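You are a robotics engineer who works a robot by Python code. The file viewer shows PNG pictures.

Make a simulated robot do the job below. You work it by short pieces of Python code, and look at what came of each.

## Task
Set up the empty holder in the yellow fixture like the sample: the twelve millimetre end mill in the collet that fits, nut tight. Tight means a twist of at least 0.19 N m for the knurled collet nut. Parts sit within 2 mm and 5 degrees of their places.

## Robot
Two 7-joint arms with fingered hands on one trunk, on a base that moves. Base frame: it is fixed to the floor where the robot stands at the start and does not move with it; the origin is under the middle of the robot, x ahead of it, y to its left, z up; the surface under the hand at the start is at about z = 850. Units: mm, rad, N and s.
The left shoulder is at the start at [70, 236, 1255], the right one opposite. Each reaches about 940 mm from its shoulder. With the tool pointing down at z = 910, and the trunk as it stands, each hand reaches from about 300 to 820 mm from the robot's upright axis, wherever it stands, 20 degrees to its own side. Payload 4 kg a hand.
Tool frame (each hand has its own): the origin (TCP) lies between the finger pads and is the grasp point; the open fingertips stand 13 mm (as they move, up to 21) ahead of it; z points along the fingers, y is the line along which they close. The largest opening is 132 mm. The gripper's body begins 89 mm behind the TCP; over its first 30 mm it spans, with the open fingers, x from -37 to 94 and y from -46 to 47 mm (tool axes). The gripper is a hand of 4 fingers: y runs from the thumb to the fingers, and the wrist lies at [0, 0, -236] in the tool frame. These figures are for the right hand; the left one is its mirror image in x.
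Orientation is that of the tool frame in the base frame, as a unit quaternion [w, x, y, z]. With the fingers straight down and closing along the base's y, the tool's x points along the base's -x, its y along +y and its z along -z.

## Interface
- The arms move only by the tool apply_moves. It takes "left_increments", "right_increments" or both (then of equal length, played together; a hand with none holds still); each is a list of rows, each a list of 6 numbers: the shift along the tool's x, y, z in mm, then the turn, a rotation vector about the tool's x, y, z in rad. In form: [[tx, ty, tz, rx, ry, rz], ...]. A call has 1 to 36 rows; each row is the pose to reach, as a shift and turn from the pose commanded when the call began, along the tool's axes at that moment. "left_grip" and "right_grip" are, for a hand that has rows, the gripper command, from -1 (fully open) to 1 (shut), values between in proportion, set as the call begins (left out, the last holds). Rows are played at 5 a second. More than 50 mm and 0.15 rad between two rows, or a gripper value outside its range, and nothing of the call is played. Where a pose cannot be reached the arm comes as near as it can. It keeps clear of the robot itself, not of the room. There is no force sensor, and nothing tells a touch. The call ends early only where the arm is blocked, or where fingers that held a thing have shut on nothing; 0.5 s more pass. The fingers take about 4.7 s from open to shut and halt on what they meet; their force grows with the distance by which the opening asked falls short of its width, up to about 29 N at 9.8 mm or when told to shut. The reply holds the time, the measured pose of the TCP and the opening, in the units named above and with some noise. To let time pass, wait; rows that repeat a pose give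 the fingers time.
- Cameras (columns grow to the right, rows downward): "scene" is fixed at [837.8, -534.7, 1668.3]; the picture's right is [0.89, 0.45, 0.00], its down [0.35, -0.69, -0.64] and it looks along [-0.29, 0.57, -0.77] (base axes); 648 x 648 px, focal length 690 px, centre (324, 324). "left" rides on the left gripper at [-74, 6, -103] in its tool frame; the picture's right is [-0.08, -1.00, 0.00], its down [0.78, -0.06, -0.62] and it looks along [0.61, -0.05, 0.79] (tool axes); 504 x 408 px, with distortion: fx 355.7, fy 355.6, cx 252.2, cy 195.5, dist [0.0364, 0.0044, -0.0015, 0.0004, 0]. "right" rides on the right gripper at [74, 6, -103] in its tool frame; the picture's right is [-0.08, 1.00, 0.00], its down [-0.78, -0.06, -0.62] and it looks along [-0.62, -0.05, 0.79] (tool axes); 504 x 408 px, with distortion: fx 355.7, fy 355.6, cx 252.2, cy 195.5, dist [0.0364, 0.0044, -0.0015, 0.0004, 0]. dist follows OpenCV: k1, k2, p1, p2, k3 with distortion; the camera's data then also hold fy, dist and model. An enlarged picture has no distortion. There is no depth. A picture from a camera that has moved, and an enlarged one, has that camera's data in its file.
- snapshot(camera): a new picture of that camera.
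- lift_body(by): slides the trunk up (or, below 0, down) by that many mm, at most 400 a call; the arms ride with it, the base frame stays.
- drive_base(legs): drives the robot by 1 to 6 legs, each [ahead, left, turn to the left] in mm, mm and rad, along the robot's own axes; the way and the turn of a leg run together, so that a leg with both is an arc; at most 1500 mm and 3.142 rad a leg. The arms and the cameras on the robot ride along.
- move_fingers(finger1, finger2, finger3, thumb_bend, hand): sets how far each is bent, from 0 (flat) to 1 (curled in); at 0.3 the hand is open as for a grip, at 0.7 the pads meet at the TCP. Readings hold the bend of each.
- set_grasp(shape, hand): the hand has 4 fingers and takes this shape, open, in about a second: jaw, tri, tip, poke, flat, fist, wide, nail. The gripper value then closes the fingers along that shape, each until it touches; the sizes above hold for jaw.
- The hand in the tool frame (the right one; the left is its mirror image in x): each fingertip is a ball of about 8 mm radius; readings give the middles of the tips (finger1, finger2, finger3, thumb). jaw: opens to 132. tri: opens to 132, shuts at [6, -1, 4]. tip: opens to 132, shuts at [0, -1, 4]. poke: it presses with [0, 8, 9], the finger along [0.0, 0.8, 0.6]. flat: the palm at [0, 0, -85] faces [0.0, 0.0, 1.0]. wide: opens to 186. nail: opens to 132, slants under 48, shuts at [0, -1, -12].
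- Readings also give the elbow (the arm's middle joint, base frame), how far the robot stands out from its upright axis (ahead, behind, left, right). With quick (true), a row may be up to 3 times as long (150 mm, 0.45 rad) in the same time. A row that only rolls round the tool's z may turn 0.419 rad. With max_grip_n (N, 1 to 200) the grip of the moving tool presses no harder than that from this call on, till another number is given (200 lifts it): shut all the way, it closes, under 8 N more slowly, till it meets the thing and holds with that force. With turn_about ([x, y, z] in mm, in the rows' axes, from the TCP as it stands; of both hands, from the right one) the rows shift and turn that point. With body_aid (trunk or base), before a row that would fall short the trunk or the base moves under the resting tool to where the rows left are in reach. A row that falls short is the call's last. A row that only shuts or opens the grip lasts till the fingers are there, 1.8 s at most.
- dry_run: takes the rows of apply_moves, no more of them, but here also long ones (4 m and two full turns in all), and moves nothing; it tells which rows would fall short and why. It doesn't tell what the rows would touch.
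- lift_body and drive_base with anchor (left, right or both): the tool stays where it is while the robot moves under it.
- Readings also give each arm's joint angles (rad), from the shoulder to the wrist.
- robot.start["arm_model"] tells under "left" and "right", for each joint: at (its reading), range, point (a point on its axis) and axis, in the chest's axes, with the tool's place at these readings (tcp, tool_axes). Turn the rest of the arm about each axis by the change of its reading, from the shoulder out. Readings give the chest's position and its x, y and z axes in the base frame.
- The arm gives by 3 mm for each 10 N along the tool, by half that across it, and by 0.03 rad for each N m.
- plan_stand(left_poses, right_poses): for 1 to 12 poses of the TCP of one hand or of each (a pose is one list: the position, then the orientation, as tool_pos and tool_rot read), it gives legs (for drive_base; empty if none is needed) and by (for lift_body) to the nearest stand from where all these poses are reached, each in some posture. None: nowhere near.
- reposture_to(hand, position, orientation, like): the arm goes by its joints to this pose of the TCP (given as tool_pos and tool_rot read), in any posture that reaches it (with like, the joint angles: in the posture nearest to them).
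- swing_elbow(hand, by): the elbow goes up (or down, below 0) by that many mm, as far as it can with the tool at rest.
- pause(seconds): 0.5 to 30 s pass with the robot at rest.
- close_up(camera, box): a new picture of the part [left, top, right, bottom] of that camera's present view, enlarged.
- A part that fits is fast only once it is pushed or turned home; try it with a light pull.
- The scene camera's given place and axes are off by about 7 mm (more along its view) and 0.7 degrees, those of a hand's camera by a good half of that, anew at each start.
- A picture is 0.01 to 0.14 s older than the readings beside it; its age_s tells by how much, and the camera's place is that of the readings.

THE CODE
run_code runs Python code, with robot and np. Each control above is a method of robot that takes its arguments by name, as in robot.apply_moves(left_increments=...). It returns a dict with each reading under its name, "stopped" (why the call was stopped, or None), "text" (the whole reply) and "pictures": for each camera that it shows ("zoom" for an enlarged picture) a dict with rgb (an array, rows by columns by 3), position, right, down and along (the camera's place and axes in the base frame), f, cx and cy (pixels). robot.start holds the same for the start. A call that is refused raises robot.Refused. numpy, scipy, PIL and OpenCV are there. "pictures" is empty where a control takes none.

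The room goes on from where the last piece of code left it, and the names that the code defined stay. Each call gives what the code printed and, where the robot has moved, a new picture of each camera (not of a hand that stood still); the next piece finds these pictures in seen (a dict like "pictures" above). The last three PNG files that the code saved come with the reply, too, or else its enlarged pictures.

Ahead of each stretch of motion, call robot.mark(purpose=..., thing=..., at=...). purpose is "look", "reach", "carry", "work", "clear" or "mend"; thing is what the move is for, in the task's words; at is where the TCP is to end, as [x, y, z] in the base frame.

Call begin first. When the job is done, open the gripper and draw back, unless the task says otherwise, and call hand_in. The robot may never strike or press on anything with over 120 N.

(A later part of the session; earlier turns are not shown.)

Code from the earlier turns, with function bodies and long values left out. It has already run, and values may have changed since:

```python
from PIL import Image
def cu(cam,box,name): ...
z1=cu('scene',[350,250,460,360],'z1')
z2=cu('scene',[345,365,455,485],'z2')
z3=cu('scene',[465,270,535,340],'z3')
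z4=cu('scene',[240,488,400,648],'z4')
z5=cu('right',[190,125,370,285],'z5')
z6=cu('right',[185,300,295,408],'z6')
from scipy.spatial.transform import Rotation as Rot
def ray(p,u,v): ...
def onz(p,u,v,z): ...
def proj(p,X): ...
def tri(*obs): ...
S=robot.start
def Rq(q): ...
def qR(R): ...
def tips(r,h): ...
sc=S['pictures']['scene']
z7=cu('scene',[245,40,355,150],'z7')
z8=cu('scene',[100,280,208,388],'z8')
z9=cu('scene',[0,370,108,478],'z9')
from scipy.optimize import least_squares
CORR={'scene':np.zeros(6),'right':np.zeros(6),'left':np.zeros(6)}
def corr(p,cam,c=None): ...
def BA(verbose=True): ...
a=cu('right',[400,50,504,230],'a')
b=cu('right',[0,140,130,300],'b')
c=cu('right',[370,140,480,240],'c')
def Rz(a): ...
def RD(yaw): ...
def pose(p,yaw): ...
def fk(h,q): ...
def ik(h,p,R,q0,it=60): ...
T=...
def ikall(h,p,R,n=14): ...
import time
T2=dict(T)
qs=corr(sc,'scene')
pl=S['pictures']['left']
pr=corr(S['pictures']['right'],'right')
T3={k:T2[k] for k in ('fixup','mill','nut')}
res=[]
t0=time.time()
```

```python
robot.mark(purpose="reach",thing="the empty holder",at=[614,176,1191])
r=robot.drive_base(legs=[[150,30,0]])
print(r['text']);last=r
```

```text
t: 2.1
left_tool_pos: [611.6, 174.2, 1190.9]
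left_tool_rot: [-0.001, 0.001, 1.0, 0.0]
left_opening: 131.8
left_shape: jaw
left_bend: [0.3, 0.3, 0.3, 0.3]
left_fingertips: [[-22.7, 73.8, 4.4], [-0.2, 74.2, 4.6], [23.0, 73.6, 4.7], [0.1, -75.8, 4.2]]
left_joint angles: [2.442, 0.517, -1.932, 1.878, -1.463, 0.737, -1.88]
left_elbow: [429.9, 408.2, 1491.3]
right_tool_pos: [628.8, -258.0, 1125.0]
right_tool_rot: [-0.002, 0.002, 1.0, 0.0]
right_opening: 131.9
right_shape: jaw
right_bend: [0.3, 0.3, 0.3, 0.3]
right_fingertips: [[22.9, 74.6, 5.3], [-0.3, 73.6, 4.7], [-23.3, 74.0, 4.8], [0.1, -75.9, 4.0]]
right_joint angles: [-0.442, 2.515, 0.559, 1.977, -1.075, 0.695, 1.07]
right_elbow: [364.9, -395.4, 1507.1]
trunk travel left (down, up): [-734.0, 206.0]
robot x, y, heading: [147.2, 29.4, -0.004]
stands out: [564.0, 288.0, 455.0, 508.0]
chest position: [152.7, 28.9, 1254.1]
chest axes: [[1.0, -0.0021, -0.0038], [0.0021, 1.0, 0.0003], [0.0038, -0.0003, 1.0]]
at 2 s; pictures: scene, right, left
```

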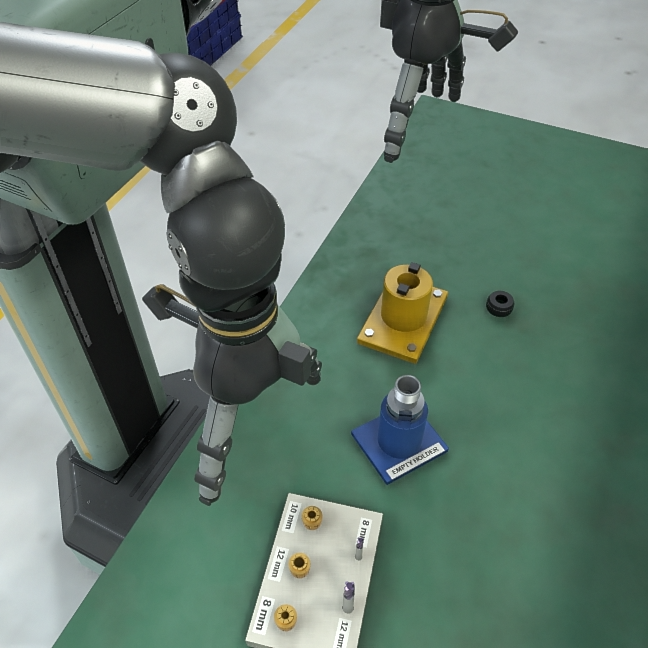

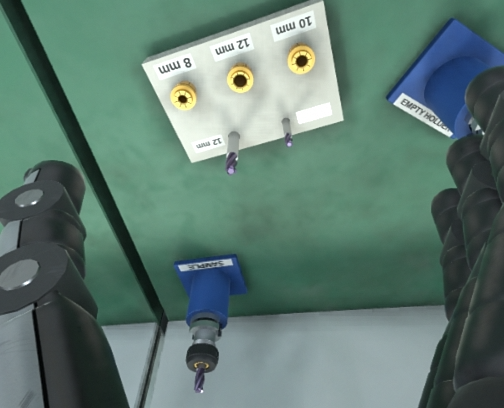

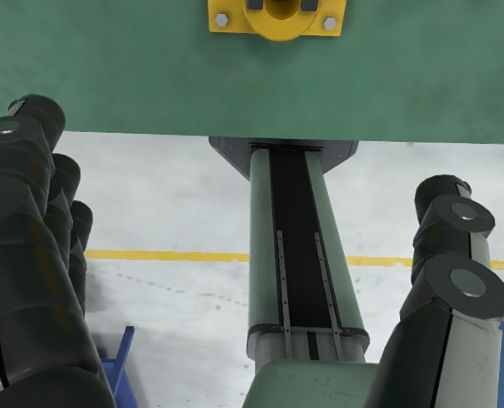

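```python
def cu(cam,box,name=None,scale=1):
    r=robot.close_up(camera=cam,box=[int(round(v)) for v in box])
    p=r['pictures']['zoom'];p['cam']=cam
    if name:
        im=Image.fromarray(p['rgb'])
        if scale!=1: im=im.resize((im.width*scale,im.height*scale),Image.BICUBIC)
        im.save(name+'.png')
    return p
S1=last
s1=cu('right',[150,310,260,400],'s1',2)
s2=cu('right',[135,0,355,180],'s2',2)
s3=cu('left',[200,0,355,125],'s3',2)
```

```text
at 2 s; pictures: s1.png, s2.png, s3.png
```

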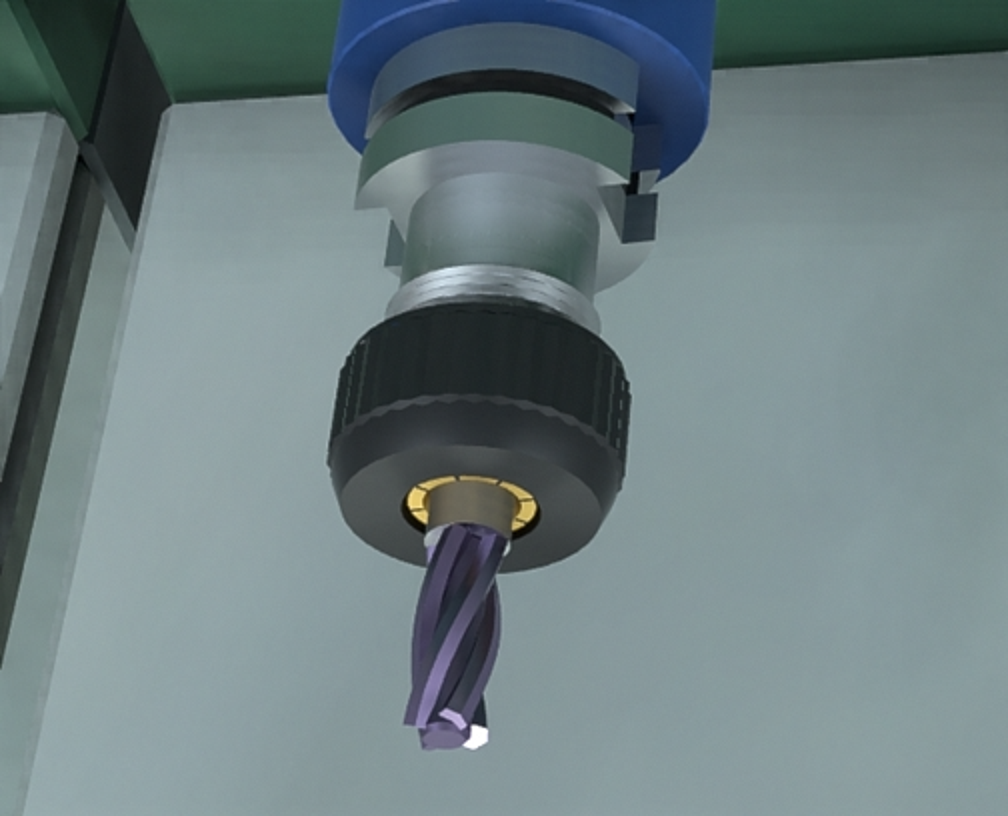

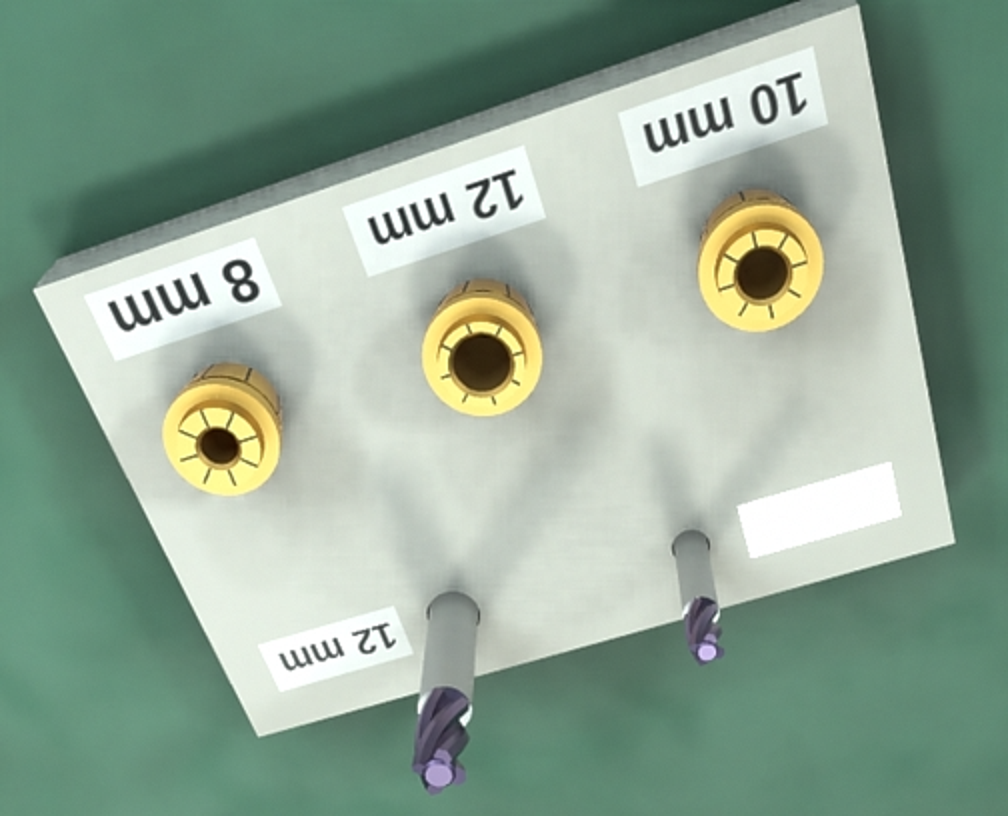

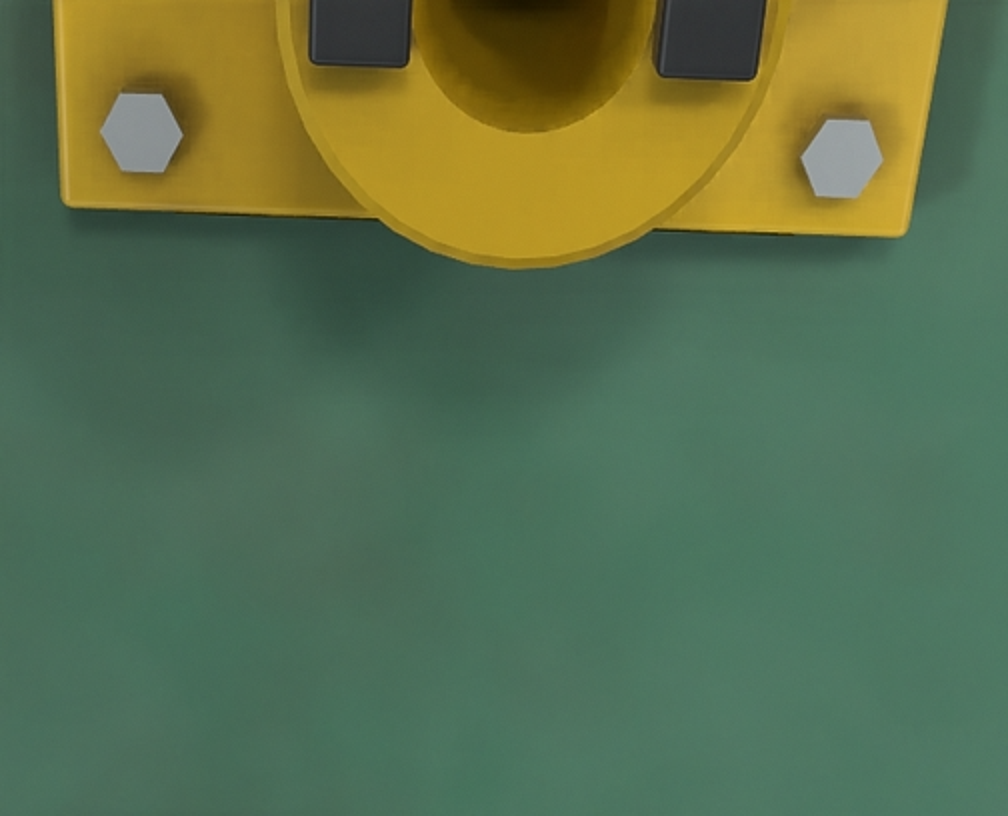

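```python
from PIL import ImageDraw
def show(p,name,scale=1,pts3=None,circ=None,lines=None,cam=None):
    q=corr(p,cam or p['cam'])
    im=Image.fromarray(p['rgb']).resize((p['rgb'].shape[1]*scale,p['rgb'].shape[0]*scale),Image.BICUBIC);d=ImageDraw.Draw(im)
    for P in (pts3 if pts3 is not None else []):
        u,v=proj(q,P)[0]*scale;d.line([u-5,v,u+5,v],fill=(255,0,0));d.line([u,v-5,u,v+5],fill=(255,0,0))
    for c in circ or []:
        C=np.array(c[0],float);n=c[2] if len(c)>2 else [0,0,1]
        if isinstance(n,str): n=q['position']-C
        for u,v in proj(q,circle(C,c[1],n,72))*scale: d.ellipse([u-.8,v-.8,u+.8,v+.8],fill=(255,0,0))
    for A,B in lines or []:
        uv=proj(q,[A,B])*scale;d.line(uv.ravel().tolist(),fill=(0,255,255))
    im.save(name+'.png')
def circle(C,r,n=(0,0,1),N=72,a0=0,a1=360):
    n=np.array(n,float);n/=np.linalg.norm(n);e1=np.array([1.,0,0])-n[0]*n;e1/=np.linalg.norm(e1);e2=np.cross(n,e1)
    a=np.radians(np.linspace(a0,a1,N,endpoint=False))
    return np.array(C)+r*(np.outer(np.cos(a),e1)+np.outer(np.sin(a),e2))
TL1=tips(S1,'left');TR1=tips(S1,'right')
s4=cu('scene',[370,60,478,168]);show(s4,'s4',1,TL1,[(t,8,'s') for t in TL1[:3]]+[(TL1[3],10,'s')])
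s5=cu('left',[0,80,200,242]);show(s5,'s5',2,TL1,[(t,8,'s') for t in TL1[:3]])
s6=cu('left',[380,150,504,250]);show(s6,'s6',2,TL1,[(TL1[3],10,'s')])
print(proj(corr(s4,'scene'),TL1),proj(s5,TL1)*2,proj(s6,TL1)*2)
```

```text
[[494.188 220.948]
 [395.605 194.308]
 [293.846 169.085]
 [119.027 569.719]] [[ 143.433  117.813]
 [ 234.872  412.492]
 [ 322.89   657.691]
 [2270.202  552.125]] [[-2848.375  -381.432]
 [-2699.979    96.804]
 [-2557.133   494.737]
 [  603.165   323.414]]
at 2 s; pictures: s4.png, s5.png, s6.png
```

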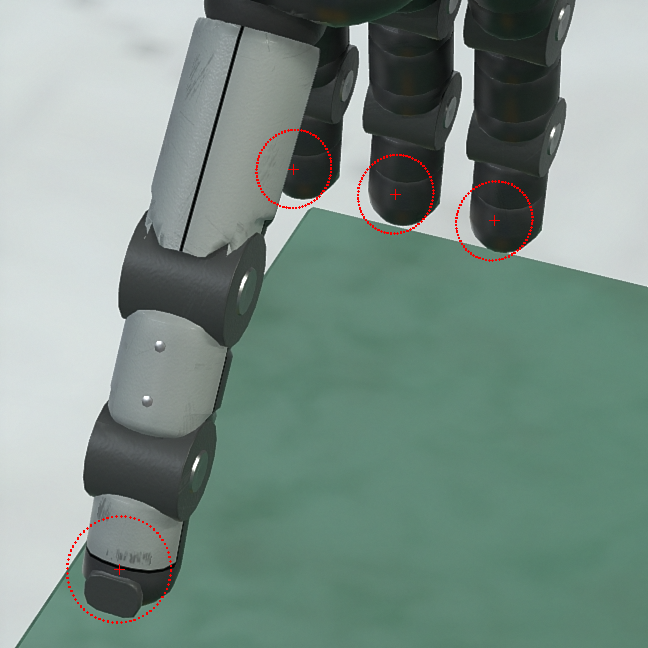

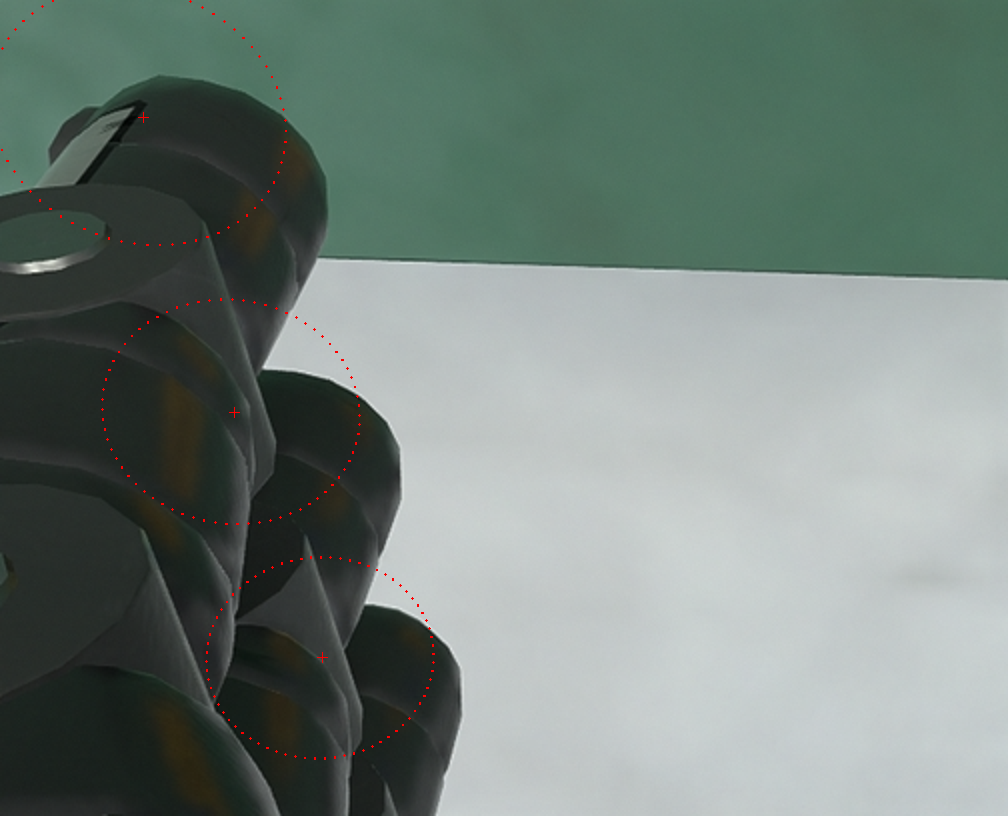

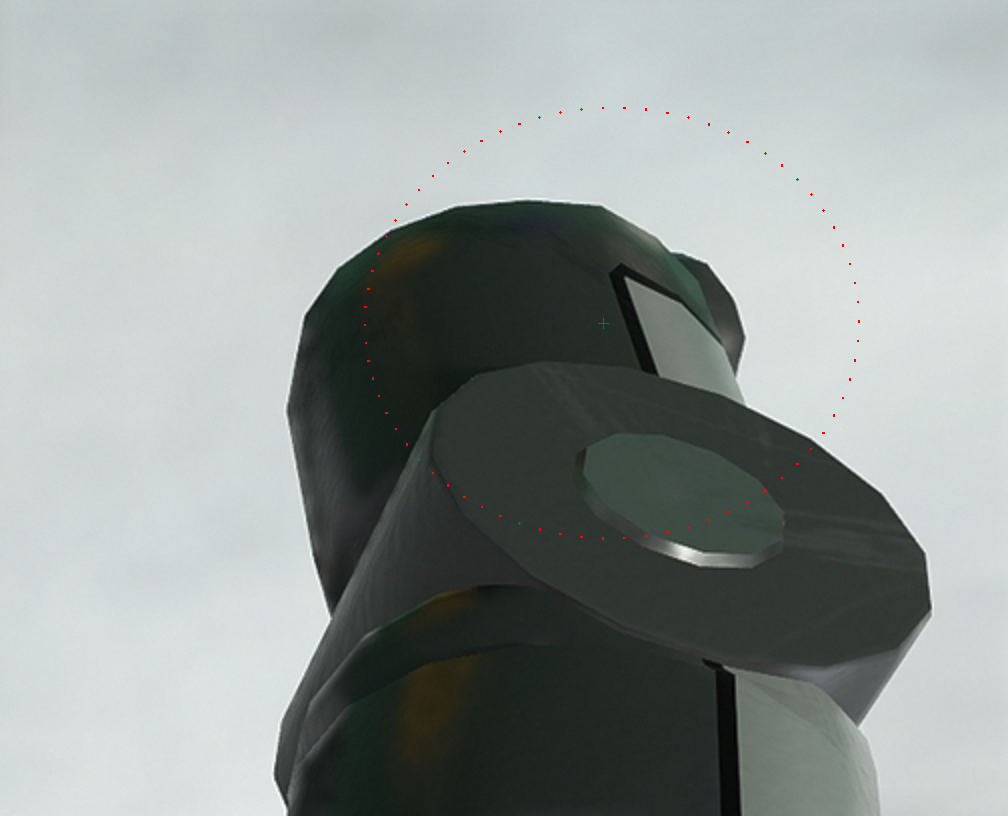

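```python
for p in (z1,z2,z3,z4,z7,z8,z9): p['cam']='scene'
pa,pb,pc=a,b,c
for p in (z5,z6,pa,pb,pc): p['cam']='right';p['view']='R0'
for p in (s1,s2): p['view']='R1'
for p in (s3,s5,s6): p['view']='L1'
# tool pose from camera data (4 decimals)
CAMT={}
for h,sg in (('left',-1),('right',1)):
    L=[]
    for s_,pp in ((S,S['pictures'][h]),(S1,s5 if h=='left' else s1)):
        R=Rq(s_[h+'_tool_rot']);L.append((R.T@(pp['position']-np.array(s_[h+'_tool_pos'])),R.T@np.stack([pp['right'],pp['down'],pp['along']],1)))
        print(h,L[-1][0],L[-1][1].round(4).tolist())
NT=np.array([[23,74,4.7],[0,74,4.7],[-23,74,4.7],[0,-75.85,4.1]])
def ntips(r,h):
    t=NT*[(-1 if h=='left' else 1),1,1]
    return np.array(r[h+'_tool_pos'])+t@Rq(r[h+'_tool_rot']).T
TL,TR,TL1,TR1=ntips(S,'left'),ntips(S,'right'),ntips(S1,'left'),ntips(S1,'right')
# known: (pic, view of the hand, P,u,v,sigma)
known=[(z7,'L0',TL[0],552,230,.5),(z7,'L0',TL[1],460,205,.5),(z7,'L0',TL[2],369,181,.5),(z7,'L0',TL[3],133,548,1.2),
(z8,'R0',TR[2],413,386,.5),(z8,'R0',TR[1],301,340,.5),(z8,'R0',TR[0],194,293,.8),(z9,'R0',TR[3],313,485,1.2),
(s4,'L1',TL1[0],506,215,.5),(s4,'L1',TL1[1],404,189,.5),(s4,'L1',TL1[2],304,163,.6),(s4,'L1',TL1[3],131,558,1.2)]
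sil=[]
for (u,v) in [(163,75),(222,81),(282,120),(322,177),(327,220)]: sil.append((s5,TL1[0],7.8,u/2,v/2))
for (u,v) in [(305,372),(360,398),(397,443),(401,480)]: sil.append((s5,TL1[1],7.8,u/2,v/2))
for (u,v) in [(385,605),(428,626),(458,668),(462,700)]: sil.append((s5,TL1[2],7.8,u/2,v/2))
for (u,v) in [(287,410),(304,315),(385,233),(460,206),(530,199),(600,206)]: sil.append((s6,TL1[3],9.6,u/2,v/2))
for (u,v) in [(381,105),(387,79),(415,52),(443,41),(470,38)]: sil.append((pa,TR[0],7.8,u,v))
for (u,v) in [(340,245),(346,219),(370,198),(400,191)]: sil.append((pa,TR[1],7.8,u,v))
for (u,v) in [(307,355),(313,334),(334,317),(355,312)]: sil.append((pa,TR[2],7.8,u,v))
for (u,v) in [(249,120),(243,90),(215,62),(185,53),(160,52)]: sil.append((pb,TR[3],9.6,u,v))
pts={'c12':[(z4,240,301),(z5,244,191),(s2,241,181.3)],'c10':[(z4,291,107),(z5,370,160),(s2,381.3,136.8)],'c8':[(z4,184,515),(z5,125,220),(s2,109.5,223)],
'm12':[(z4,444,395),(z5,227,368),(s2,219.5,387.5)],'m8':[(z4,487,208),(z5,343,312),(s2,353.7,326)],
'r1':[(z4,198,21),(z5,413,53),(s2,429.5,2.5)],'r2':[(z4,578,104),(z5,448,242),(s2,477.5,271.3)],'r3':[(z4,23,617),(z5,44,150),(s2,17,145)],
'r4':[(z5,128,314),(s2,129.5,368.5)],
'l12a':[(z4,148,237),(z5,264,101),(s2,263,72.5)],'l12b':[(z4,112,369),(z5,184,122),(s2,171.5,103.7)],'l12c':[(z4,164,380),(z5,194,147),(s2,183.5,138)],
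'bolt1':[(z1,114,483),(s3,420.7,79.3)]}
samez=[['c12','c10','c8'],['r1','r2','r3','r4','l12a','l12b','l12c']]
VIEWC={'L0':np.array(S['left_tool_pos']),'R0':np.array(S['right_tool_pos']),'L1':np.array(S1['left_tool_pos']),'R1':np.array(S1['right_tool_pos'])}
circs={}   # name: dict(c=[x,y,z,r], obs=[(pic, uv array)])
coax=[]
VN={}
def BA(verbose=True,sp=.4,sr=.0012):
    names=list(pts);cn=list(circs);vn=list(VIEWC);cams=['scene','right','left']
    X0=np.array([tri(*[(corr(p,p['cam']),u,v) for p,u,v in pts[n]])[0] for n in names])
    i1=18;i2=i1+3*len(names);i3=i2+4*len(cn);i4=i3+6*len(vn)
    def err(p,X,u,v):
        D=X-p['position'];d=D@p['along']
        return np.array([D@p['right']-(u-p['cx'])/p['f']*d,D@p['down']-(v-p['cy'])/p['f']*d])
    def f(x,rep=False):
        C={c:x[6*i:6*i+6] for i,c in enumerate(cams)};X=dict(zip(names,x[i1:i2].reshape(-1,3)));CC=dict(zip(cn,x[i2:i3].reshape(-1,4)))
        V=x[i3:i4].reshape(-1,6);dr=x[i4:]
        RV=Rot.from_rotvec(V[:,3:]).as_matrix();TF={}
        for k,n in enumerate(vn):
            R=RV[k];t=VIEWC[n]-R@VIEWC[n]+V[k,:3]
            if n in('L0','R0'):
                Rd=Rz(np.degrees(dr[2]));R=Rd@R;t=Rd@t+[dr[0],dr[1],0]
            TF[n]=(R,t)
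        RC={c:Rot.from_rotvec(C[c][3:]).as_matrix() for c in cams};cache={}
        def cp(p,useview=True):
            k=(id(p),useview)
            if k not in cache:
                B=np.stack([p['right'],p['down'],p['along']],1);o=p['position']+B@C[p['cam']][:3];B=B@RC[p['cam']]
                if useview and p['cam']!='scene':
                    R,t=TF[p['view']];o=R@o+t;B=R@B
                cache[k]=dict(position=o,right=B[:,0],down=B[:,1],along=B[:,2],f=p['f'],cx=p['cx'],cy=p['cy'],B=B)
            return cache[k]
        r={'prior':np.r_[C['scene']/np.array([4,4,7,.007,.007,.007]),C['right']/np.array([2.3,2.3,4,.004,.004,.004]),C['left']/np.array([2.3,2.3,4,.004,.004,.004])],
           'views':(V/np.array([sp]*3+[sr]*3)).ravel(),'drift':dr/[3,3,.004]}
        r['known']=np.concatenate([err(cp(p),TF[w][0]@P+TF[w][1],u,v)/s for p,w,P,u,v,s in known])
        e=[]
        for p,P,rad,u,v in sil:
            o,d=ray(cp(p,False),u,v);D=P-o;e.append((np.sqrt(D@D-(D@d)**2)-rad)/.6)
        r['sil']=np.array(e)
        for n in names: r[n]=np.concatenate([err(cp(p),X[n],u,v)/.3 for p,u,v in pts[n]])
        for n in cn:
            e=[]
            for p,uv in circs[n]['obs']:
                q=cp(p);D=np.c_[(uv-[q['cx'],q['cy']])/q['f'],np.ones(len(uv))]@q['B'].T
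                P=q['position']+D*((CC[n][2]-q['position'][2])/D[:,2])[:,None]
                e.append((np.linalg.norm(P[:,:2]-CC[n][:2],axis=1)-CC[n][3])/(.1*np.sqrt(len(uv))))
            r[n]=np.concatenate(e)
        e=[np.zeros(1)]
        for g in samez:
            zz=np.array([X[n][2] for n in g]); e.append((zz-zz.mean())/.15)
        A=dict(X);A.update(CC)
        for g in coax:
            zz=np.array([A[n][:2] for n in g]); e.append(((zz-zz.mean(0))/.1).ravel())
        r['geo']=np.concatenate(e)
        if rep: return r,TF
        return np.concatenate(list(r.values()))
    x0=np.concatenate([CORR[c] for c in cams]+[X0.ravel()]+[np.array(circs[n]['c'],float) for n in cn]+[np.zeros(6*len(vn)+3)])
    s=least_squares(f,x0,x_scale='jac',max_nfev=12)
    sd=np.sqrt(np.diag(np.linalg.pinv(s.jac.T@s.jac)));r,TF=f(s.x,True);VN.update(TF)
    for i,c in enumerate(cams):
        CORR[c]=s.x[6*i:6*i+6].copy()
        print(c,CORR[c][:3].round(1),np.degrees(CORR[c][3:]).round(2),'sd',sd[6*i:6*i+3].round(1),np.degrees(sd[6*i+3:6*i+6]).round(2))
    X=dict(zip(names,s.x[i1:i2].reshape(-1,3)))
    for i,n in enumerate(names):
        if verbose: print(n,X[n].round(1),sd[i1+3*i:i1+3+3*i].round(1),(r[n]*.3).round(1))
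    for i,n in enumerate(cn):
        circs[n]['c']=X[n]=s.x[i2+4*i:i2+4*i+4].copy();print(n,X[n].round(2),sd[i2+4*i:i2+4*i+4].round(1),'chi',round(float(r[n]@r[n]),1))
    print({k:round(float(r[k]@r[k]),1) for k in('prior','views','drift','known','sil','geo')},'drift',s.x[i4:])
    return X
t0=time.time();X=BA();print(time.time()-t0)
```

```text
left [ -72.9      5.493 -103.311] [[-0.0789, 0.7842, 0.6154], [-0.9969, -0.0642, -0.046], [0.0034, -0.6171, 0.7869]]
left [ -75.88     6.152 -104.052] [[-0.0781, 0.7838, 0.616], [-0.9969, -0.0627, -0.0467], [0.0019, -0.6178, 0.7862]]
right [  74.991    6.246 -101.663] [[-0.0803, -0.7832, -0.6165], [0.9967, -0.0652, -0.0471], [-0.0033, -0.6183, 0.786]]
right [  73.94     5.705 -103.905] [[-0.0747, -0.7845, -0.6156], [0.9972, -0.0588, -0.0461], [0.0001, -0.6173, 0.7866]]
scene [ 1.8 -0.9 -2.6] [0.55 0.29 0.43] sd [2.1 2.  1.6] [0.14 0.14 0.08]
right [-2.7  1.7  0.5] [-0.16 -0.3  -0.08] sd [0.5 0.4 0.4] [0.15 0.12 0.1 ]
left [ 0.8 -3.4 -7.6] [ 0.02 -0.03  0.11] sd [0.7 0.4 0.5] [0.15 0.21 0.13]
c12 [ 679.5 -278.3  894. ] [0.8 0.7 1.3] [-0.   0.1  0.2 -0.1 -0.2  0.1]
c10 [ 665.7 -220.   894. ] [0.7 0.7 1.3] [ 0.  -0.2 -0.1  0.  -0.   0. ]
c8 [ 693.2 -336.7  894. ] [0.8 0.8 1.3] [-0.2  0.2  0.4 -0.  -0.2  0.1]
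m12 [ 748.4 -292.4  943.1] [0.8 0.7 1.2] [ 0.3 -0.2 -0.6  0.2  0.3 -0.3]
m8 [ 734.7 -234.4  923.6] [0.8 0.7 1.3] [ 0.   0.  -0.1  0.1  0.1 -0.1]
r1 [ 622.4 -199.5  873.8] [0.7 0.7 1.4] [-0.1 -0.2 -0.   0.1 -0.1  0. ]
r2 [ 738.7 -172.4  873.8] [0.8 0.8 1.4] [-0.   0.1  0.2 -0.1 -0.2  0.1]
r3 [ 663.2 -374.1  873.8] [0.8 0.9 1.4] [-0.1  0.1  0.1  0.4  0.  -0.2]
r4 [ 780.  -346.9  873.8] [1.1 0.9 1.4] [ 0.  -0.1 -0.   0.1]
l12a [ 642.5 -266.5  873.8] [0.8 0.7 1.4] [ 0.4 -0.1  0.2 -0.2 -0.5 -0.1]
l12b [ 651.8 -305.1  873.8] [0.8 0.8 1.4] [-0.  -0.1 -0.2  0.1  0.1 -0. ]
l12c [ 666.4 -301.6  873.8] [0.8 0.7 1.4] [-0.3  0.1 -0.3 -0.2  0.6  0.3]
bolt1 [604.6  88.  869.8] [0.9 1.  1.5] [0. 0. 0. 0.]
{'prior': 14.4, 'views': 0.8, 'drift': 0.5, 'known': 2.3, 'sil': 3.3, 'geo': 0.2} drift [-1.708 -0.843 -0.001]
0.40811681747436523
at 2 s; pictures: none, as the robot has not moved
```

```python
def camT(h):
    sg=-1 if h=='left' else 1
    al=np.array([-sg*0.6155,-0.048,0.7866]);al/=np.linalg.norm(al)
    rt=np.cross(al,[0,0,1.]);rt/=np.linalg.norm(rt)
    return np.array([sg*74.,5.8,-103.]),np.stack([rt,np.cross(al,rt),al],1)
print(camT('left'),camT('right'))
def toolof(p,h=None):
    o,Bt=camT(h or p['cam']);B=np.stack([p['right'],p['down'],p['along']],1);U,_,Vt=np.linalg.svd(B@Bt.T);R=U@Vt
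    return p['position']-R@o,R
def ptips(p,h):
    t,R=toolof(p,h);return t+(NT*[(-1 if h=='left' else 1),1,1])@R.T
new={'L0':ptips(S['pictures']['left'],'left'),'R0':ptips(z5,'right'),'L1':ptips(s5,'left'),'R1':ptips(s1,'right')}
near=lambda w,P:new[w][np.argmin(np.linalg.norm(new[w]-P,axis=1))]
known=[(p,w,near(w,P),u,v,s) for p,w,P,u,v,s in known]
sil=[(p,near(p['view'],P),rad,u,v) for p,P,rad,u,v in sil]
for p,h in ((S['pictures']['left'],'left'),(z5,'right'),(s5,'left'),(s1,'right')):
    t,R=toolof(p,h);print(t,np.round(qR(R),4))
for i in range(3): print(robot.snapshot(camera='left')['pictures']['left']['position'])
X=BA()
def edges(p,C,rad,w=1.0,n=(0,0,1),a0=0,a1=360,N=60,sign=0):
    from scipy.ndimage import map_coordinates,gaussian_filter
    q=corr(p,p['cam']);im=gaussian_filter(p['rgb'].astype(float),(.7,.7,0));out=[]
    A=proj(q,circle(C,rad-w,n,N,a0,a1));B=proj(q,circle(C,rad+w,n,N,a0,a1));H,W=im.shape[:2]
    for a_,b_ in zip(A,B):
        if min(a_.min(),b_.min())<2 or max(a_[0],b_[0])>W-2 or max(a_[1],b_[1])>H-2: continue
        m=max(int(np.linalg.norm(b_-a_)*4),8);t=np.linspace(0,1,m);uv=a_+np.outer(t,b_-a_)
        pr=np.stack([map_coordinates(im[...,k],[uv[:,1]-.5,uv[:,0]-.5],order=1) for k in range(3)],1)
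        g=np.gradient(pr,axis=0);g=np.linalg.norm(g,axis=1) if sign==0 else sign*g.sum(1)
        g=gaussian_filter(g,2);k=g.argmax()
        if 1<k<m-2: out.append(uv[k])
    return np.array(out)
def fitc(p,C,rad,w=1.5,a0=0,a1=360,sign=0,fixr=False,it=3):
    C=np.array(C,float);q=corr(p,p['cam'])
    for i in range(it):
        uv=edges(p,C,rad,w if i<it-1 else w*.6,a0=a0,a1=a1,sign=sign)
        P=np.array([onz(q,u,v,C[2]) for u,v in uv])[:,:2];r0=rad
        f=lambda x:np.linalg.norm(P-x[:2],axis=1)-(r0 if fixr else x[2])
        s=least_squares(f,[C[0],C[1],rad],loss='cauchy',f_scale=.1);C[:2]=s.x[:2];rad=s.x[2]
    e=f(s.x);ok=np.abs(e)<max(.15,2.5*np.median(np.abs(e)))
    return C,rad,uv[ok],(int(ok.sum()),round(float(e[ok].std()),3))
q1=corr(z1,'scene');q2=corr(z2,'scene');q3=corr(z3,'scene')
print('key corner',tri((q1,277,229),(corr(s3,'left'),378,40)),tri((q1,364,72),(corr(s3,'left'),155.5,32)))
for z in (860,865): print('fix base',z,onz(q1,320,378,z),'holder base',onz(q2,324,402,z))
for z in (930,935,940): print('fix top',z,onz(q1,344,182,z))
for z in (980,985,990): print('holder top',z,onz(q2,367,110,z))
```

```text
(array([ -74. ,    5.8, -103. ]), array([[-0.078,  0.784,  0.616],
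       [-0.997, -0.061, -0.048],
       [ 0.   , -0.617,  0.787]])) (array([  74. ,    5.8, -103. ]), array([[-0.078, -0.784, -0.616],
       [ 0.997, -0.061, -0.048],
       [ 0.   , -0.617,  0.787]]))
[ 462.618  145.56  1191.884] [ 0.    -0.001  1.     0.001]
[ 481.234 -286.22  1125.748] [-0.     0.     1.     0.001]
[ 613.412  174.717 1191.99 ] [-0.001  0.001  1.     0.001]
[ 628.876 -257.875 1125.901] [-0.002  0.001  1.    -0.   ]
[ 687.7  180.2 1294.8]
[ 687.7  180.2 1294.8]
[ 687.7  180.2 1294.8]
scene [ 1.1 -0.3 -3.2] [0.61 0.41 0.48] sd [2.1 2.  1.6] [0.14 0.14 0.08]
right [-2.1  0.2  0.9] [-0.21 -0.28 -0.01] sd [0.5 0.4 0.4] [0.15 0.12 0.1 ]
left [ 0.4 -4.3 -9.5] [-0.02 -0.05  0.07] sd [0.7 0.4 0.5] [0.15 0.21 0.13]
c12 [ 679.5 -277.2  892.2] [0.8 0.7 1.3] [-0.   0.1  0.2 -0.1 -0.1  0.1]
c10 [ 665.9 -218.7  892.2] [0.7 0.7 1.3] [ 0.  -0.1 -0.1 -0.1  0.   0.1]
c8 [ 693.1 -335.8  892.2] [0.8 0.8 1.3] [-0.2  0.1  0.4 -0.  -0.2  0.1]
m12 [ 748.6 -291.6  941.4] [0.8 0.7 1.2] [ 0.2 -0.2 -0.6  0.2  0.3 -0.3]
m8 [ 734.9 -233.3  921.9] [0.8 0.7 1.3] [-0.   0.  -0.   0.1  0.1 -0.1]
r1 [ 622.5 -198.1  872. ] [0.7 0.7 1.4] [-0.1 -0.1 -0.  -0.  -0.   0.1]
r2 [ 739.2 -171.1  872. ] [0.8 0.8 1.4] [-0.   0.2  0.3 -0.2 -0.2  0.1]
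r3 [ 663.  -373.1  871.9] [0.9 0.9 1.4] [-0.1 -0.   0.1  0.4 -0.  -0.2]
r4 [ 780.2 -346.2  872. ] [1.1 0.9 1.4] [ 0.1 -0.1 -0.1  0. ]
l12a [ 642.5 -265.3  872. ] [0.8 0.7 1.4] [ 0.4 -0.1  0.2 -0.2 -0.5 -0.1]
l12b [ 651.7 -304.   871.9] [0.8 0.8 1.4] [-0.  -0.1 -0.2  0.1  0.1 -0. ]
l12c [ 666.4 -300.5  872. ] [0.8 0.8 1.4] [-0.3  0.1 -0.4 -0.2  0.6  0.3]
bolt1 [605.9  88.6 870.7] [0.9 1.  1.5] [0. 0. 0. 0.]
{'prior': 17.6, 'views': 3.2, 'drift': 1.2, 'known': 2.6, 'sil': 4.0, 'geo': 0.3} drift [-0.509  1.366 -0.004]
key corner (array([631.5, 119.1, 948.5]), [0.1, 0.1]) (array([629.4, 180.2, 947.6]), [0.6, 0.6])
fix base 860 [636.91  154.314 860.   ] holder base [716.4   -56.971 860.   ]
fix base 865 [638.16  150.059 865.   ] holder base [717.159 -59.923 865.   ]
fix top 930 [635.041 158.513 930.   ]
fix top 935 [636.422 153.827 935.   ]
fix top 940 [637.802 149.142 940.   ]
holder top 980 [714.448 -53.142 980.   ]
holder top 985 [715.354 -56.635 985.   ]
holder top 990 [716.259 -60.128 990.   ]
at 2 s; pictures: none, as the robot has not moved
```

```python
print('fix hole',[v for i,v in enumerate(fitc(z1,[637.8,149.1,939.5],16.5,a0=-60,a1=250)) if i!=2])
print('fix hole L',[v for i,v in enumerate(fitc(s3,[637.8,149.1,939.5],16.5,w=2.5,a0=110,a1=250)) if i!=2])
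print('holder in',[v for i,v in enumerate(fitc(z2,[716.3,-60.5,990],13,w=.9)) if i!=2])
print('holder out',[v for i,v in enumerate(fitc(z2,[716.3,-60.5,990],15,w=.9)) if i!=2])
for z in (955,957,959): print('flange',[v for i,v in enumerate(fitc(z2,onz(q2,356,194,z),23,w=1.5)) if i!=2])
K=[onz(q1,u,v,948) for u,v in [(364,71),(416,87),(396,120),(343,105),(298,198),(351,213),(329,247),(276,231)]]
print(np.array(K))
print(np.degrees(np.arctan2(*(np.mean(K[4:],0)-np.mean(K[:4],0))[[1,0]])))
print('plate',onz(q1,44,518,862),onz(q1,396,643,862),onz(q1,578,245,862))
print('slot',[onz(q2,u,v,957) for u,v in [(319.5,246.5),(391,251),(318,267),(389,272)]])
h2=cu('scene',[378,370,432,424]);
hc=[716.3,-60.3]
show(h2,'h2',1,None,[(hc+[990],15),(hc+[974],16),(hc+[957],14.7),(hc+[957],23),(hc+[939],23)])
# sample heights
q=corr(s1,'right');q6=corr(z6,'right')
print('sample base',onz(q6,130,57,850),onz(q6,333,37,850),onz(q6,362,153,858),onz(q6,170,170,858))
```

```text
fix hole [array([637.729, 149.646, 939.5  ]), np.float64(16.876989604854792), (52, 0.062)]
fix hole L [array([637.4  , 150.015, 939.5  ]), np.float64(16.743513976432055), (55, 0.046)]
holder in [array([716.414, -59.701, 990.   ]), np.float64(13.032106402933206), (60, 0.034)]
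holder out [array([716.393, -59.662, 990.   ]), np.float64(14.950788723808564), (60, 0.032)]
flange [array([715.923, -57.535, 955.   ]), np.float64(23.050558873759044), (40, 0.038)]
flange [array([716.27 , -58.873, 957.   ]), np.float64(22.982263605048907), (40, 0.035)]
flange [array([716.617, -60.22 , 959.   ]), np.float64(22.914273189100527), (40, 0.038)]
[[630.017 180.049 948.   ]
 [643.864 180.539 948.   ]
 [643.628 167.398 948.   ]
 [629.791 166.424 948.   ]
 [631.926 131.555 948.   ]
 [645.474 132.624 948.   ]
 [644.923 119.662 948.   ]
 [631.346 118.868 948.   ]]
-88.09707777918497
plate [591.94   76.754 862.   ] [687.674  79.241 862.   ] [682.149 228.448 862.   ]
slot [array([714.767, -77.075, 957.   ]), array([729.767, -70.979, 957.   ]), array([716.561, -82.322, 957.   ]), array([731.444, -76.421, 957.   ])]
sample base [ 977.737 -411.205  850.   ] [ 968.93  -313.199  850.   ] [1058.191 -304.491  858.   ] [1067.014 -403.805  858.   ]
at 2 s; pictures: h2.png
```

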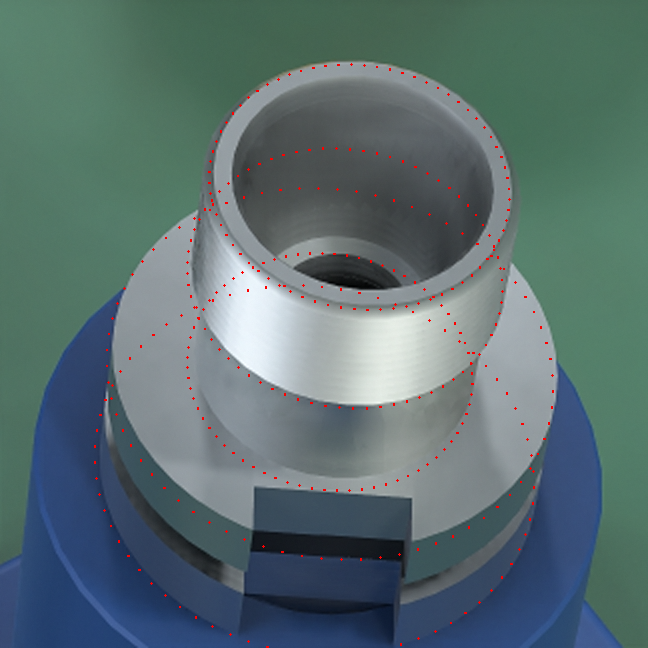

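```python
from scipy.spatial.transform import Slerp
from scipy.ndimage import gaussian_filter1d
def cur(h):
    p=robot.snapshot(camera=h)['pictures'][h];return toolof(p,h)
def gv(opening): return float(1-2*opening/132.)
def mkrows(h,wps,v=35,w=.12,blend=15,n=None,nmin=3):
    p0,Rc=cur(h);P=[p0]+[np.array(a,float) for a,b in wps];Rs=[Rc]
    for a,b in wps: Rs.append(Rs[-1] if b is None else (RD(b) if np.isscalar(b) else b))
    RV=np.array([Rot.from_matrix(Rc.T@R).as_rotvec() for R in Rs]);P=(np.array(P)-p0)@Rc
    d=np.maximum(np.linalg.norm(np.diff(P,axis=0),axis=1)/v,np.linalg.norm(np.diff(RV,axis=0),axis=1)/w)+1e-6
    s=np.r_[0,np.cumsum(d)];M=600;u=np.linspace(0,s[-1],M)
    Y=np.stack([np.interp(u,s,c) for c in np.c_[P,RV].T],1)
    if len(wps)>1 and blend>0:
        sg=blend/v/s[-1]*M;Yp=np.r_[2*Y[0]-Y[:0:-1],Y,2*Y[-1]-Y[-2::-1]];Y=gaussian_filter1d(Yp,sg,axis=0)[M-1:2*M-1]
    N=n or max(nmin,int(np.ceil(s[-1]))+2)
    vel=np.minimum(1,np.minimum(np.arange(N)+1,N-np.arange(N))/3.);t=np.cumsum(vel)/vel.sum()*s[-1]
    return np.stack([np.interp(t,u,c) for c in Y.T],1).round(5).tolist()
def rep(r,hs=('left','right')):
    global last;last=r
    print('t',r.get('t'),'stopped',r['stopped'])
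    for h in hs:
        R=Rq(r[h+'_tool_rot']);print(h,r[h+'_tool_pos'],'yaw %.2f'%np.degrees(np.arctan2(-R[0,1],R[1,1])),'z',R[:,2].round(4),'open',r[h+'_opening'],'q',r[h+'_joint angles'],'\n  tips',r[h+'_fingertips'],r[h+'_bend'])
    print('chest',r['chest position'],r['robot x, y, heading'])
    if r['stopped']: print(r['text'])
def go(h,wps,grip=None,dry=False,force=None,**k):
    rows=mkrows(h,wps,**k);a={h+'_increments':rows}
    if dry: print(len(rows),robot.dry_run(**a)['text']);return
    if grip is not None: a[h+'_grip']=grip
    if force is not None: a['max_grip_n']=force
    r=robot.apply_moves(**a);rep(r,(h,));return r
W=[([716.4,-59.7,1085],112),([716.4,-59.7,1040],116)]
go('left',W,dry=True)
```

```text
20 every row is in reach
left fingertips at the last pose, as now bent (base frame): [[637.0, -72.0, 1036.0], [647.0, -93.0, 1036.0], [657.0, -113.0, 1036.0], [782.0, -27.0, 1037.0]]
at 2 s; pictures: scene
```

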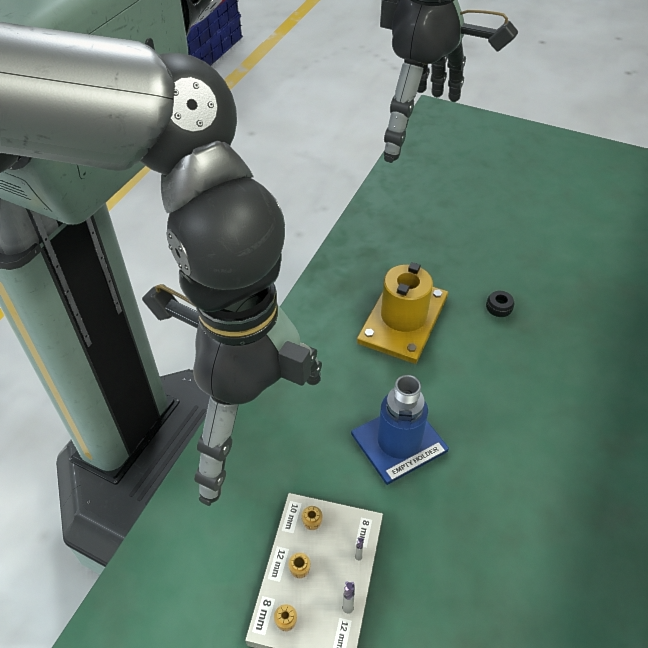

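```python
robot.mark(purpose="reach",thing="the empty holder",at=[716,-60,991])
r=go('left',W,grip=gv(56))
```

```text
t 7.2 stopped None
left [712.1, -59.6, 1042.6] yaw 115.99 z [-0.    -0.004 -1.   ] open 55.2 q [2.046, -0.185, -2.039, 1.157, -1.239, 0.644, 0.227] 
  tips [[-23.3, 36.0, 5.0], [-0.7, 36.2, 5.7], [23.5, 36.0, 5.2], [0.6, -37.7, 4.4]] [0.53, 0.53, 0.53, 0.53]
chest [151.7, 28.1, 1254.2] [147.0, 29.3, -0.004]
at 7 s; pictures: scene, left
```

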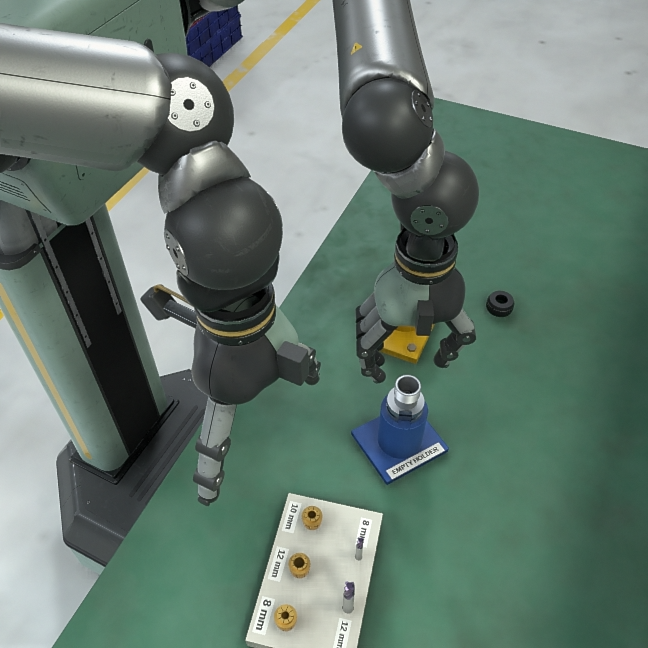

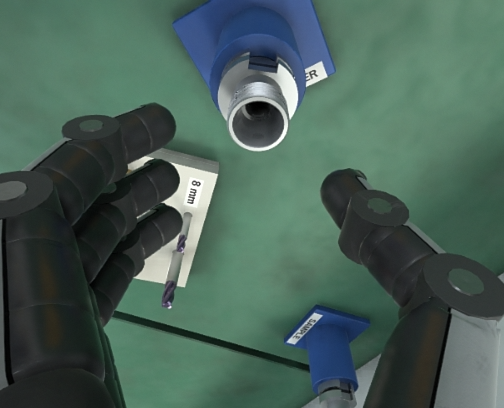

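```python
def view(h,name):
    t,R=cur(h);VIEWC[name]=t;print(name,t,'yaw %.2f'%np.degrees(np.arctan2(-R[0,1],R[1,1])),R[:,2]);return t,R
t,R=view('left','L2')
a1=cu('left',[160,0,360,162],'a1',2);a1['view']='L2'
a2=cu('left',[90,145,300,315],'a2',2);a2['view']='L2'
TL2=t+np.array([[-23,36.1,5.2],[0,36.1,5.2],[23,36.1,5.2],[0,-37.7,4.4]])@R.T
a3=cu('scene',[352,320,460,428]);show(a3,'a3',1,TL2,[(t_,8,'s') for t_ in TL2[:3]]+[(TL2[3],9.7,'s')])
print(proj(corr(a3,'scene'),TL2))
print([v for i,v in enumerate(fitc(a1,onz(corr(a1,'left'),248,308,990),13,w=.9)) if i!=2])
print(proj(corr(a2,'left'),[X[k] for k in('r2','r4','m12','m8')])*2)
```

```text
L2 [ 712.122  -59.005 1041.173] yaw 116.02 [ 0.    -0.002 -1.   ]
[[147.576 147.74 ]
 [152.675 240.88 ]
 [157.969 337.573]
 [536.459 240.558]]
[array([713.091, -54.674, 990.   ]), np.float64(13.61752414932935), (30, 0.091)]
[[606.783 145.277]
 [442.026 688.498]
 [354.468 775.817]
 [420.409 513.204]]
at 7 s; pictures: a1.png, a2.png, a3.png
```

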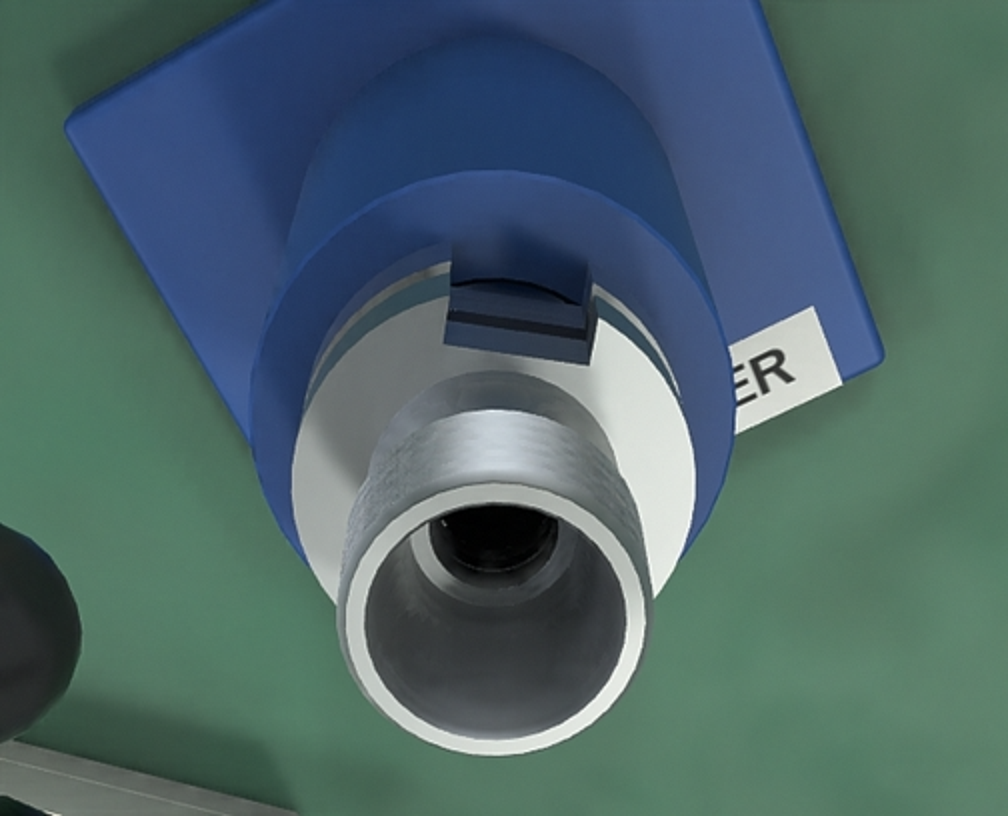

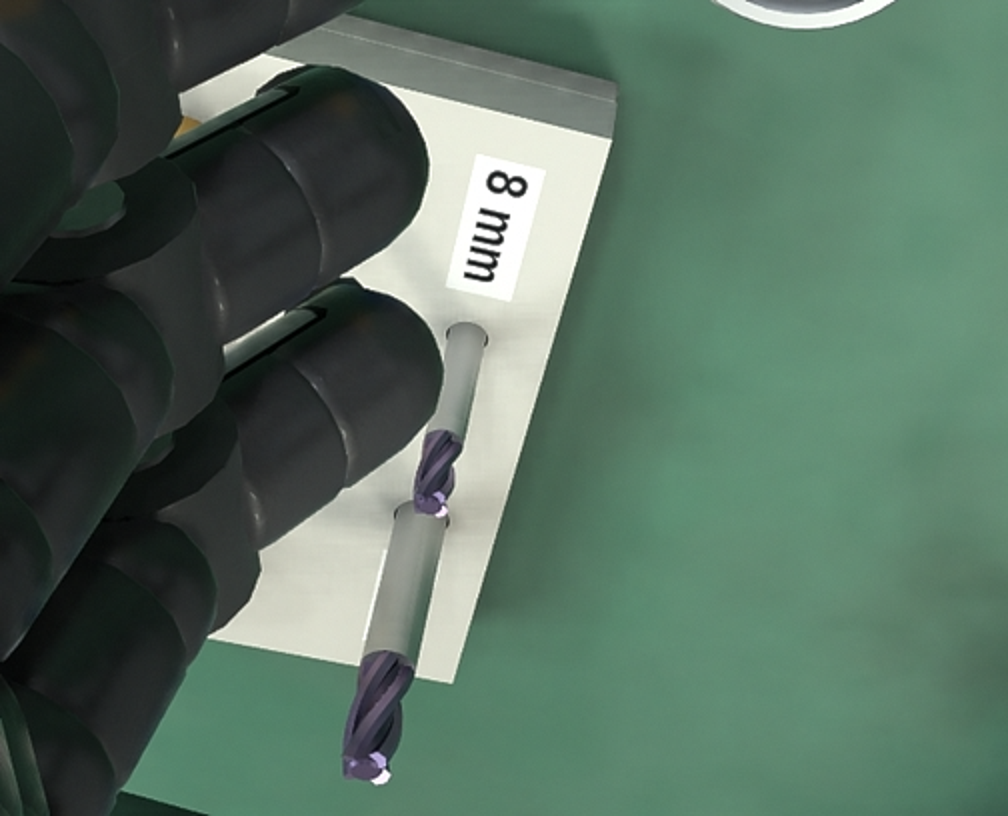

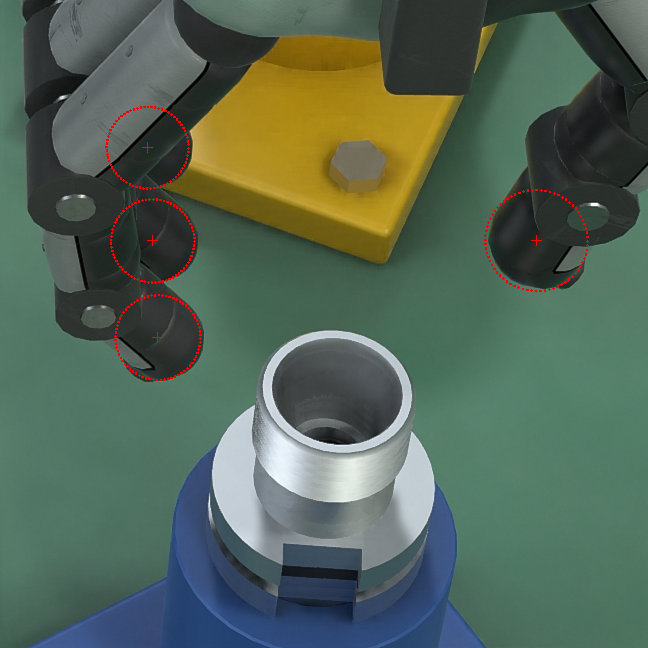

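```python
def addc(name,p,C,rad,**k):
    C,rad,uv,st=fitc(p,C,rad,**k);print(name,p['cam'],C.round(2),round(rad,2),st)
    circs.setdefault(name,dict(c=np.r_[C,rad],obs=[]))['obs'].append((p,uv))
qa=corr(a1,'left')
addc('hin',h2,[716.4,-59.7,990],13,w=.9,sign=1)
addc('hin',a1,onz(qa,248,311.5,990),12.6,w=1.2,sign=1)
addc('hfl',h2,[716.4,-59.7,958.2],23,w=1)
addc('hfl',a1,onz(qa,247,247,958),22.5,w=1.2,sign=-1)
addc('fh',z1,[637.7,149.6,939.5],16.8,a0=-60,a1=250)
addc('fh',s3,[637.4,150,939.5],16.8,a0=110,a1=250)
coax.append(['hin','hfl'])
pts['r2'].append((a2,305.7,70.3));pts['r4'].append((a2,226.5,341.7));pts['m12'].append((a2,183,384.5));pts['m8'].append((a2,215.3,252))
known+=[(a3,'L2',TL2[1],156,240,.4),(a3,'L2',TL2[2],161,338,.4),(a3,'L2',TL2[3],539,238,.5)]
for u,v in [(340,68),(395,98),(424,140),(428,180),(412,220)]: sil.append((a2,TL2[1],7.8,u/2,v/2))
for u,v in [(400,299),(430,330),(443,375),(434,415)]: sil.append((a2,TL2[2],7.8,u/2,v/2))
X=BA(False)
qa=corr(a1,'left');zf=X['hfl'][2]
A=np.array([onz(qa,u/2,v/2,zf) for u,v in [(444,343),(589,365)]]);B=np.array([onz(corr(h2,'scene'),u,v,zf) for u,v in [(254.5,486),(412,497.5)]])
print(A,B,np.degrees(np.arctan2(*(B.mean(0)-A.mean(0))[[1,0]])))
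q1=corr(z1,'scene');K=[onz(q1,u,v,948) for u,v in [(364,71),(416,87),(396,120),(343,105),(298,198),(351,213),(329,247),(276,231)]]
print(np.degrees(np.arctan2(*(np.mean(K[4:],0)-np.mean(K[:4],0))[[1,0]])))
```

```text
hin scene [716.41 -59.78 990.  ] 13.04 (55, 0.059)
hin left [713.73 -55.45 990.  ] 12.72 (60, 0.04)
hfl scene [716.46 -59.65 958.2 ] 22.91 (41, 0.04)
hfl left [714.11 -55.76 958.  ] 22.47 (39, 0.047)
fh scene [637.72 149.64 939.5 ] 16.88 (52, 0.064)
fh left [637.43 150.   939.5 ] 16.77 (54, 0.041)
scene [ 3.2  0.3 -3.4] [0.65 0.24 0.5 ] sd [1.6 1.7 1.3] [0.12 0.11 0.07]
right [-2.1  0.5  0.9] [-0.1  -0.28 -0.07] sd [0.4 0.3 0.4] [0.11 0.11 0.09]
left [ 1.8 -4.3 -9.9] [-0.06 -0.53  0.23] sd [0.4 0.3 0.4] [0.1  0.12 0.1 ]
hin [715.28 -57.26 986.01  13.1 ] [0.4 0.4 0.5 0.1] chi 1.0
hfl [715.29 -57.27 954.2   23.01] [0.4 0.4 0.6 0.1] chi 0.8
fh [636.57 150.4  938.32  16.92] [0.5 0.7 0.9 0.1] chi 0.6
{'prior': 24.7, 'views': 6.3, 'drift': 0.9, 'known': 4.5, 'sil': 6.9, 'geo': 0.2} drift [-0.86   1.008 -0.003]
[[701.418 -44.879 954.204]
 [716.228 -39.052 954.204]] [[713.837 -75.319 954.204]
 [728.83  -69.435 954.204]] -67.63943770309119
-88.00801800309276
at 7 s; pictures: none, as the robot has not moved
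```

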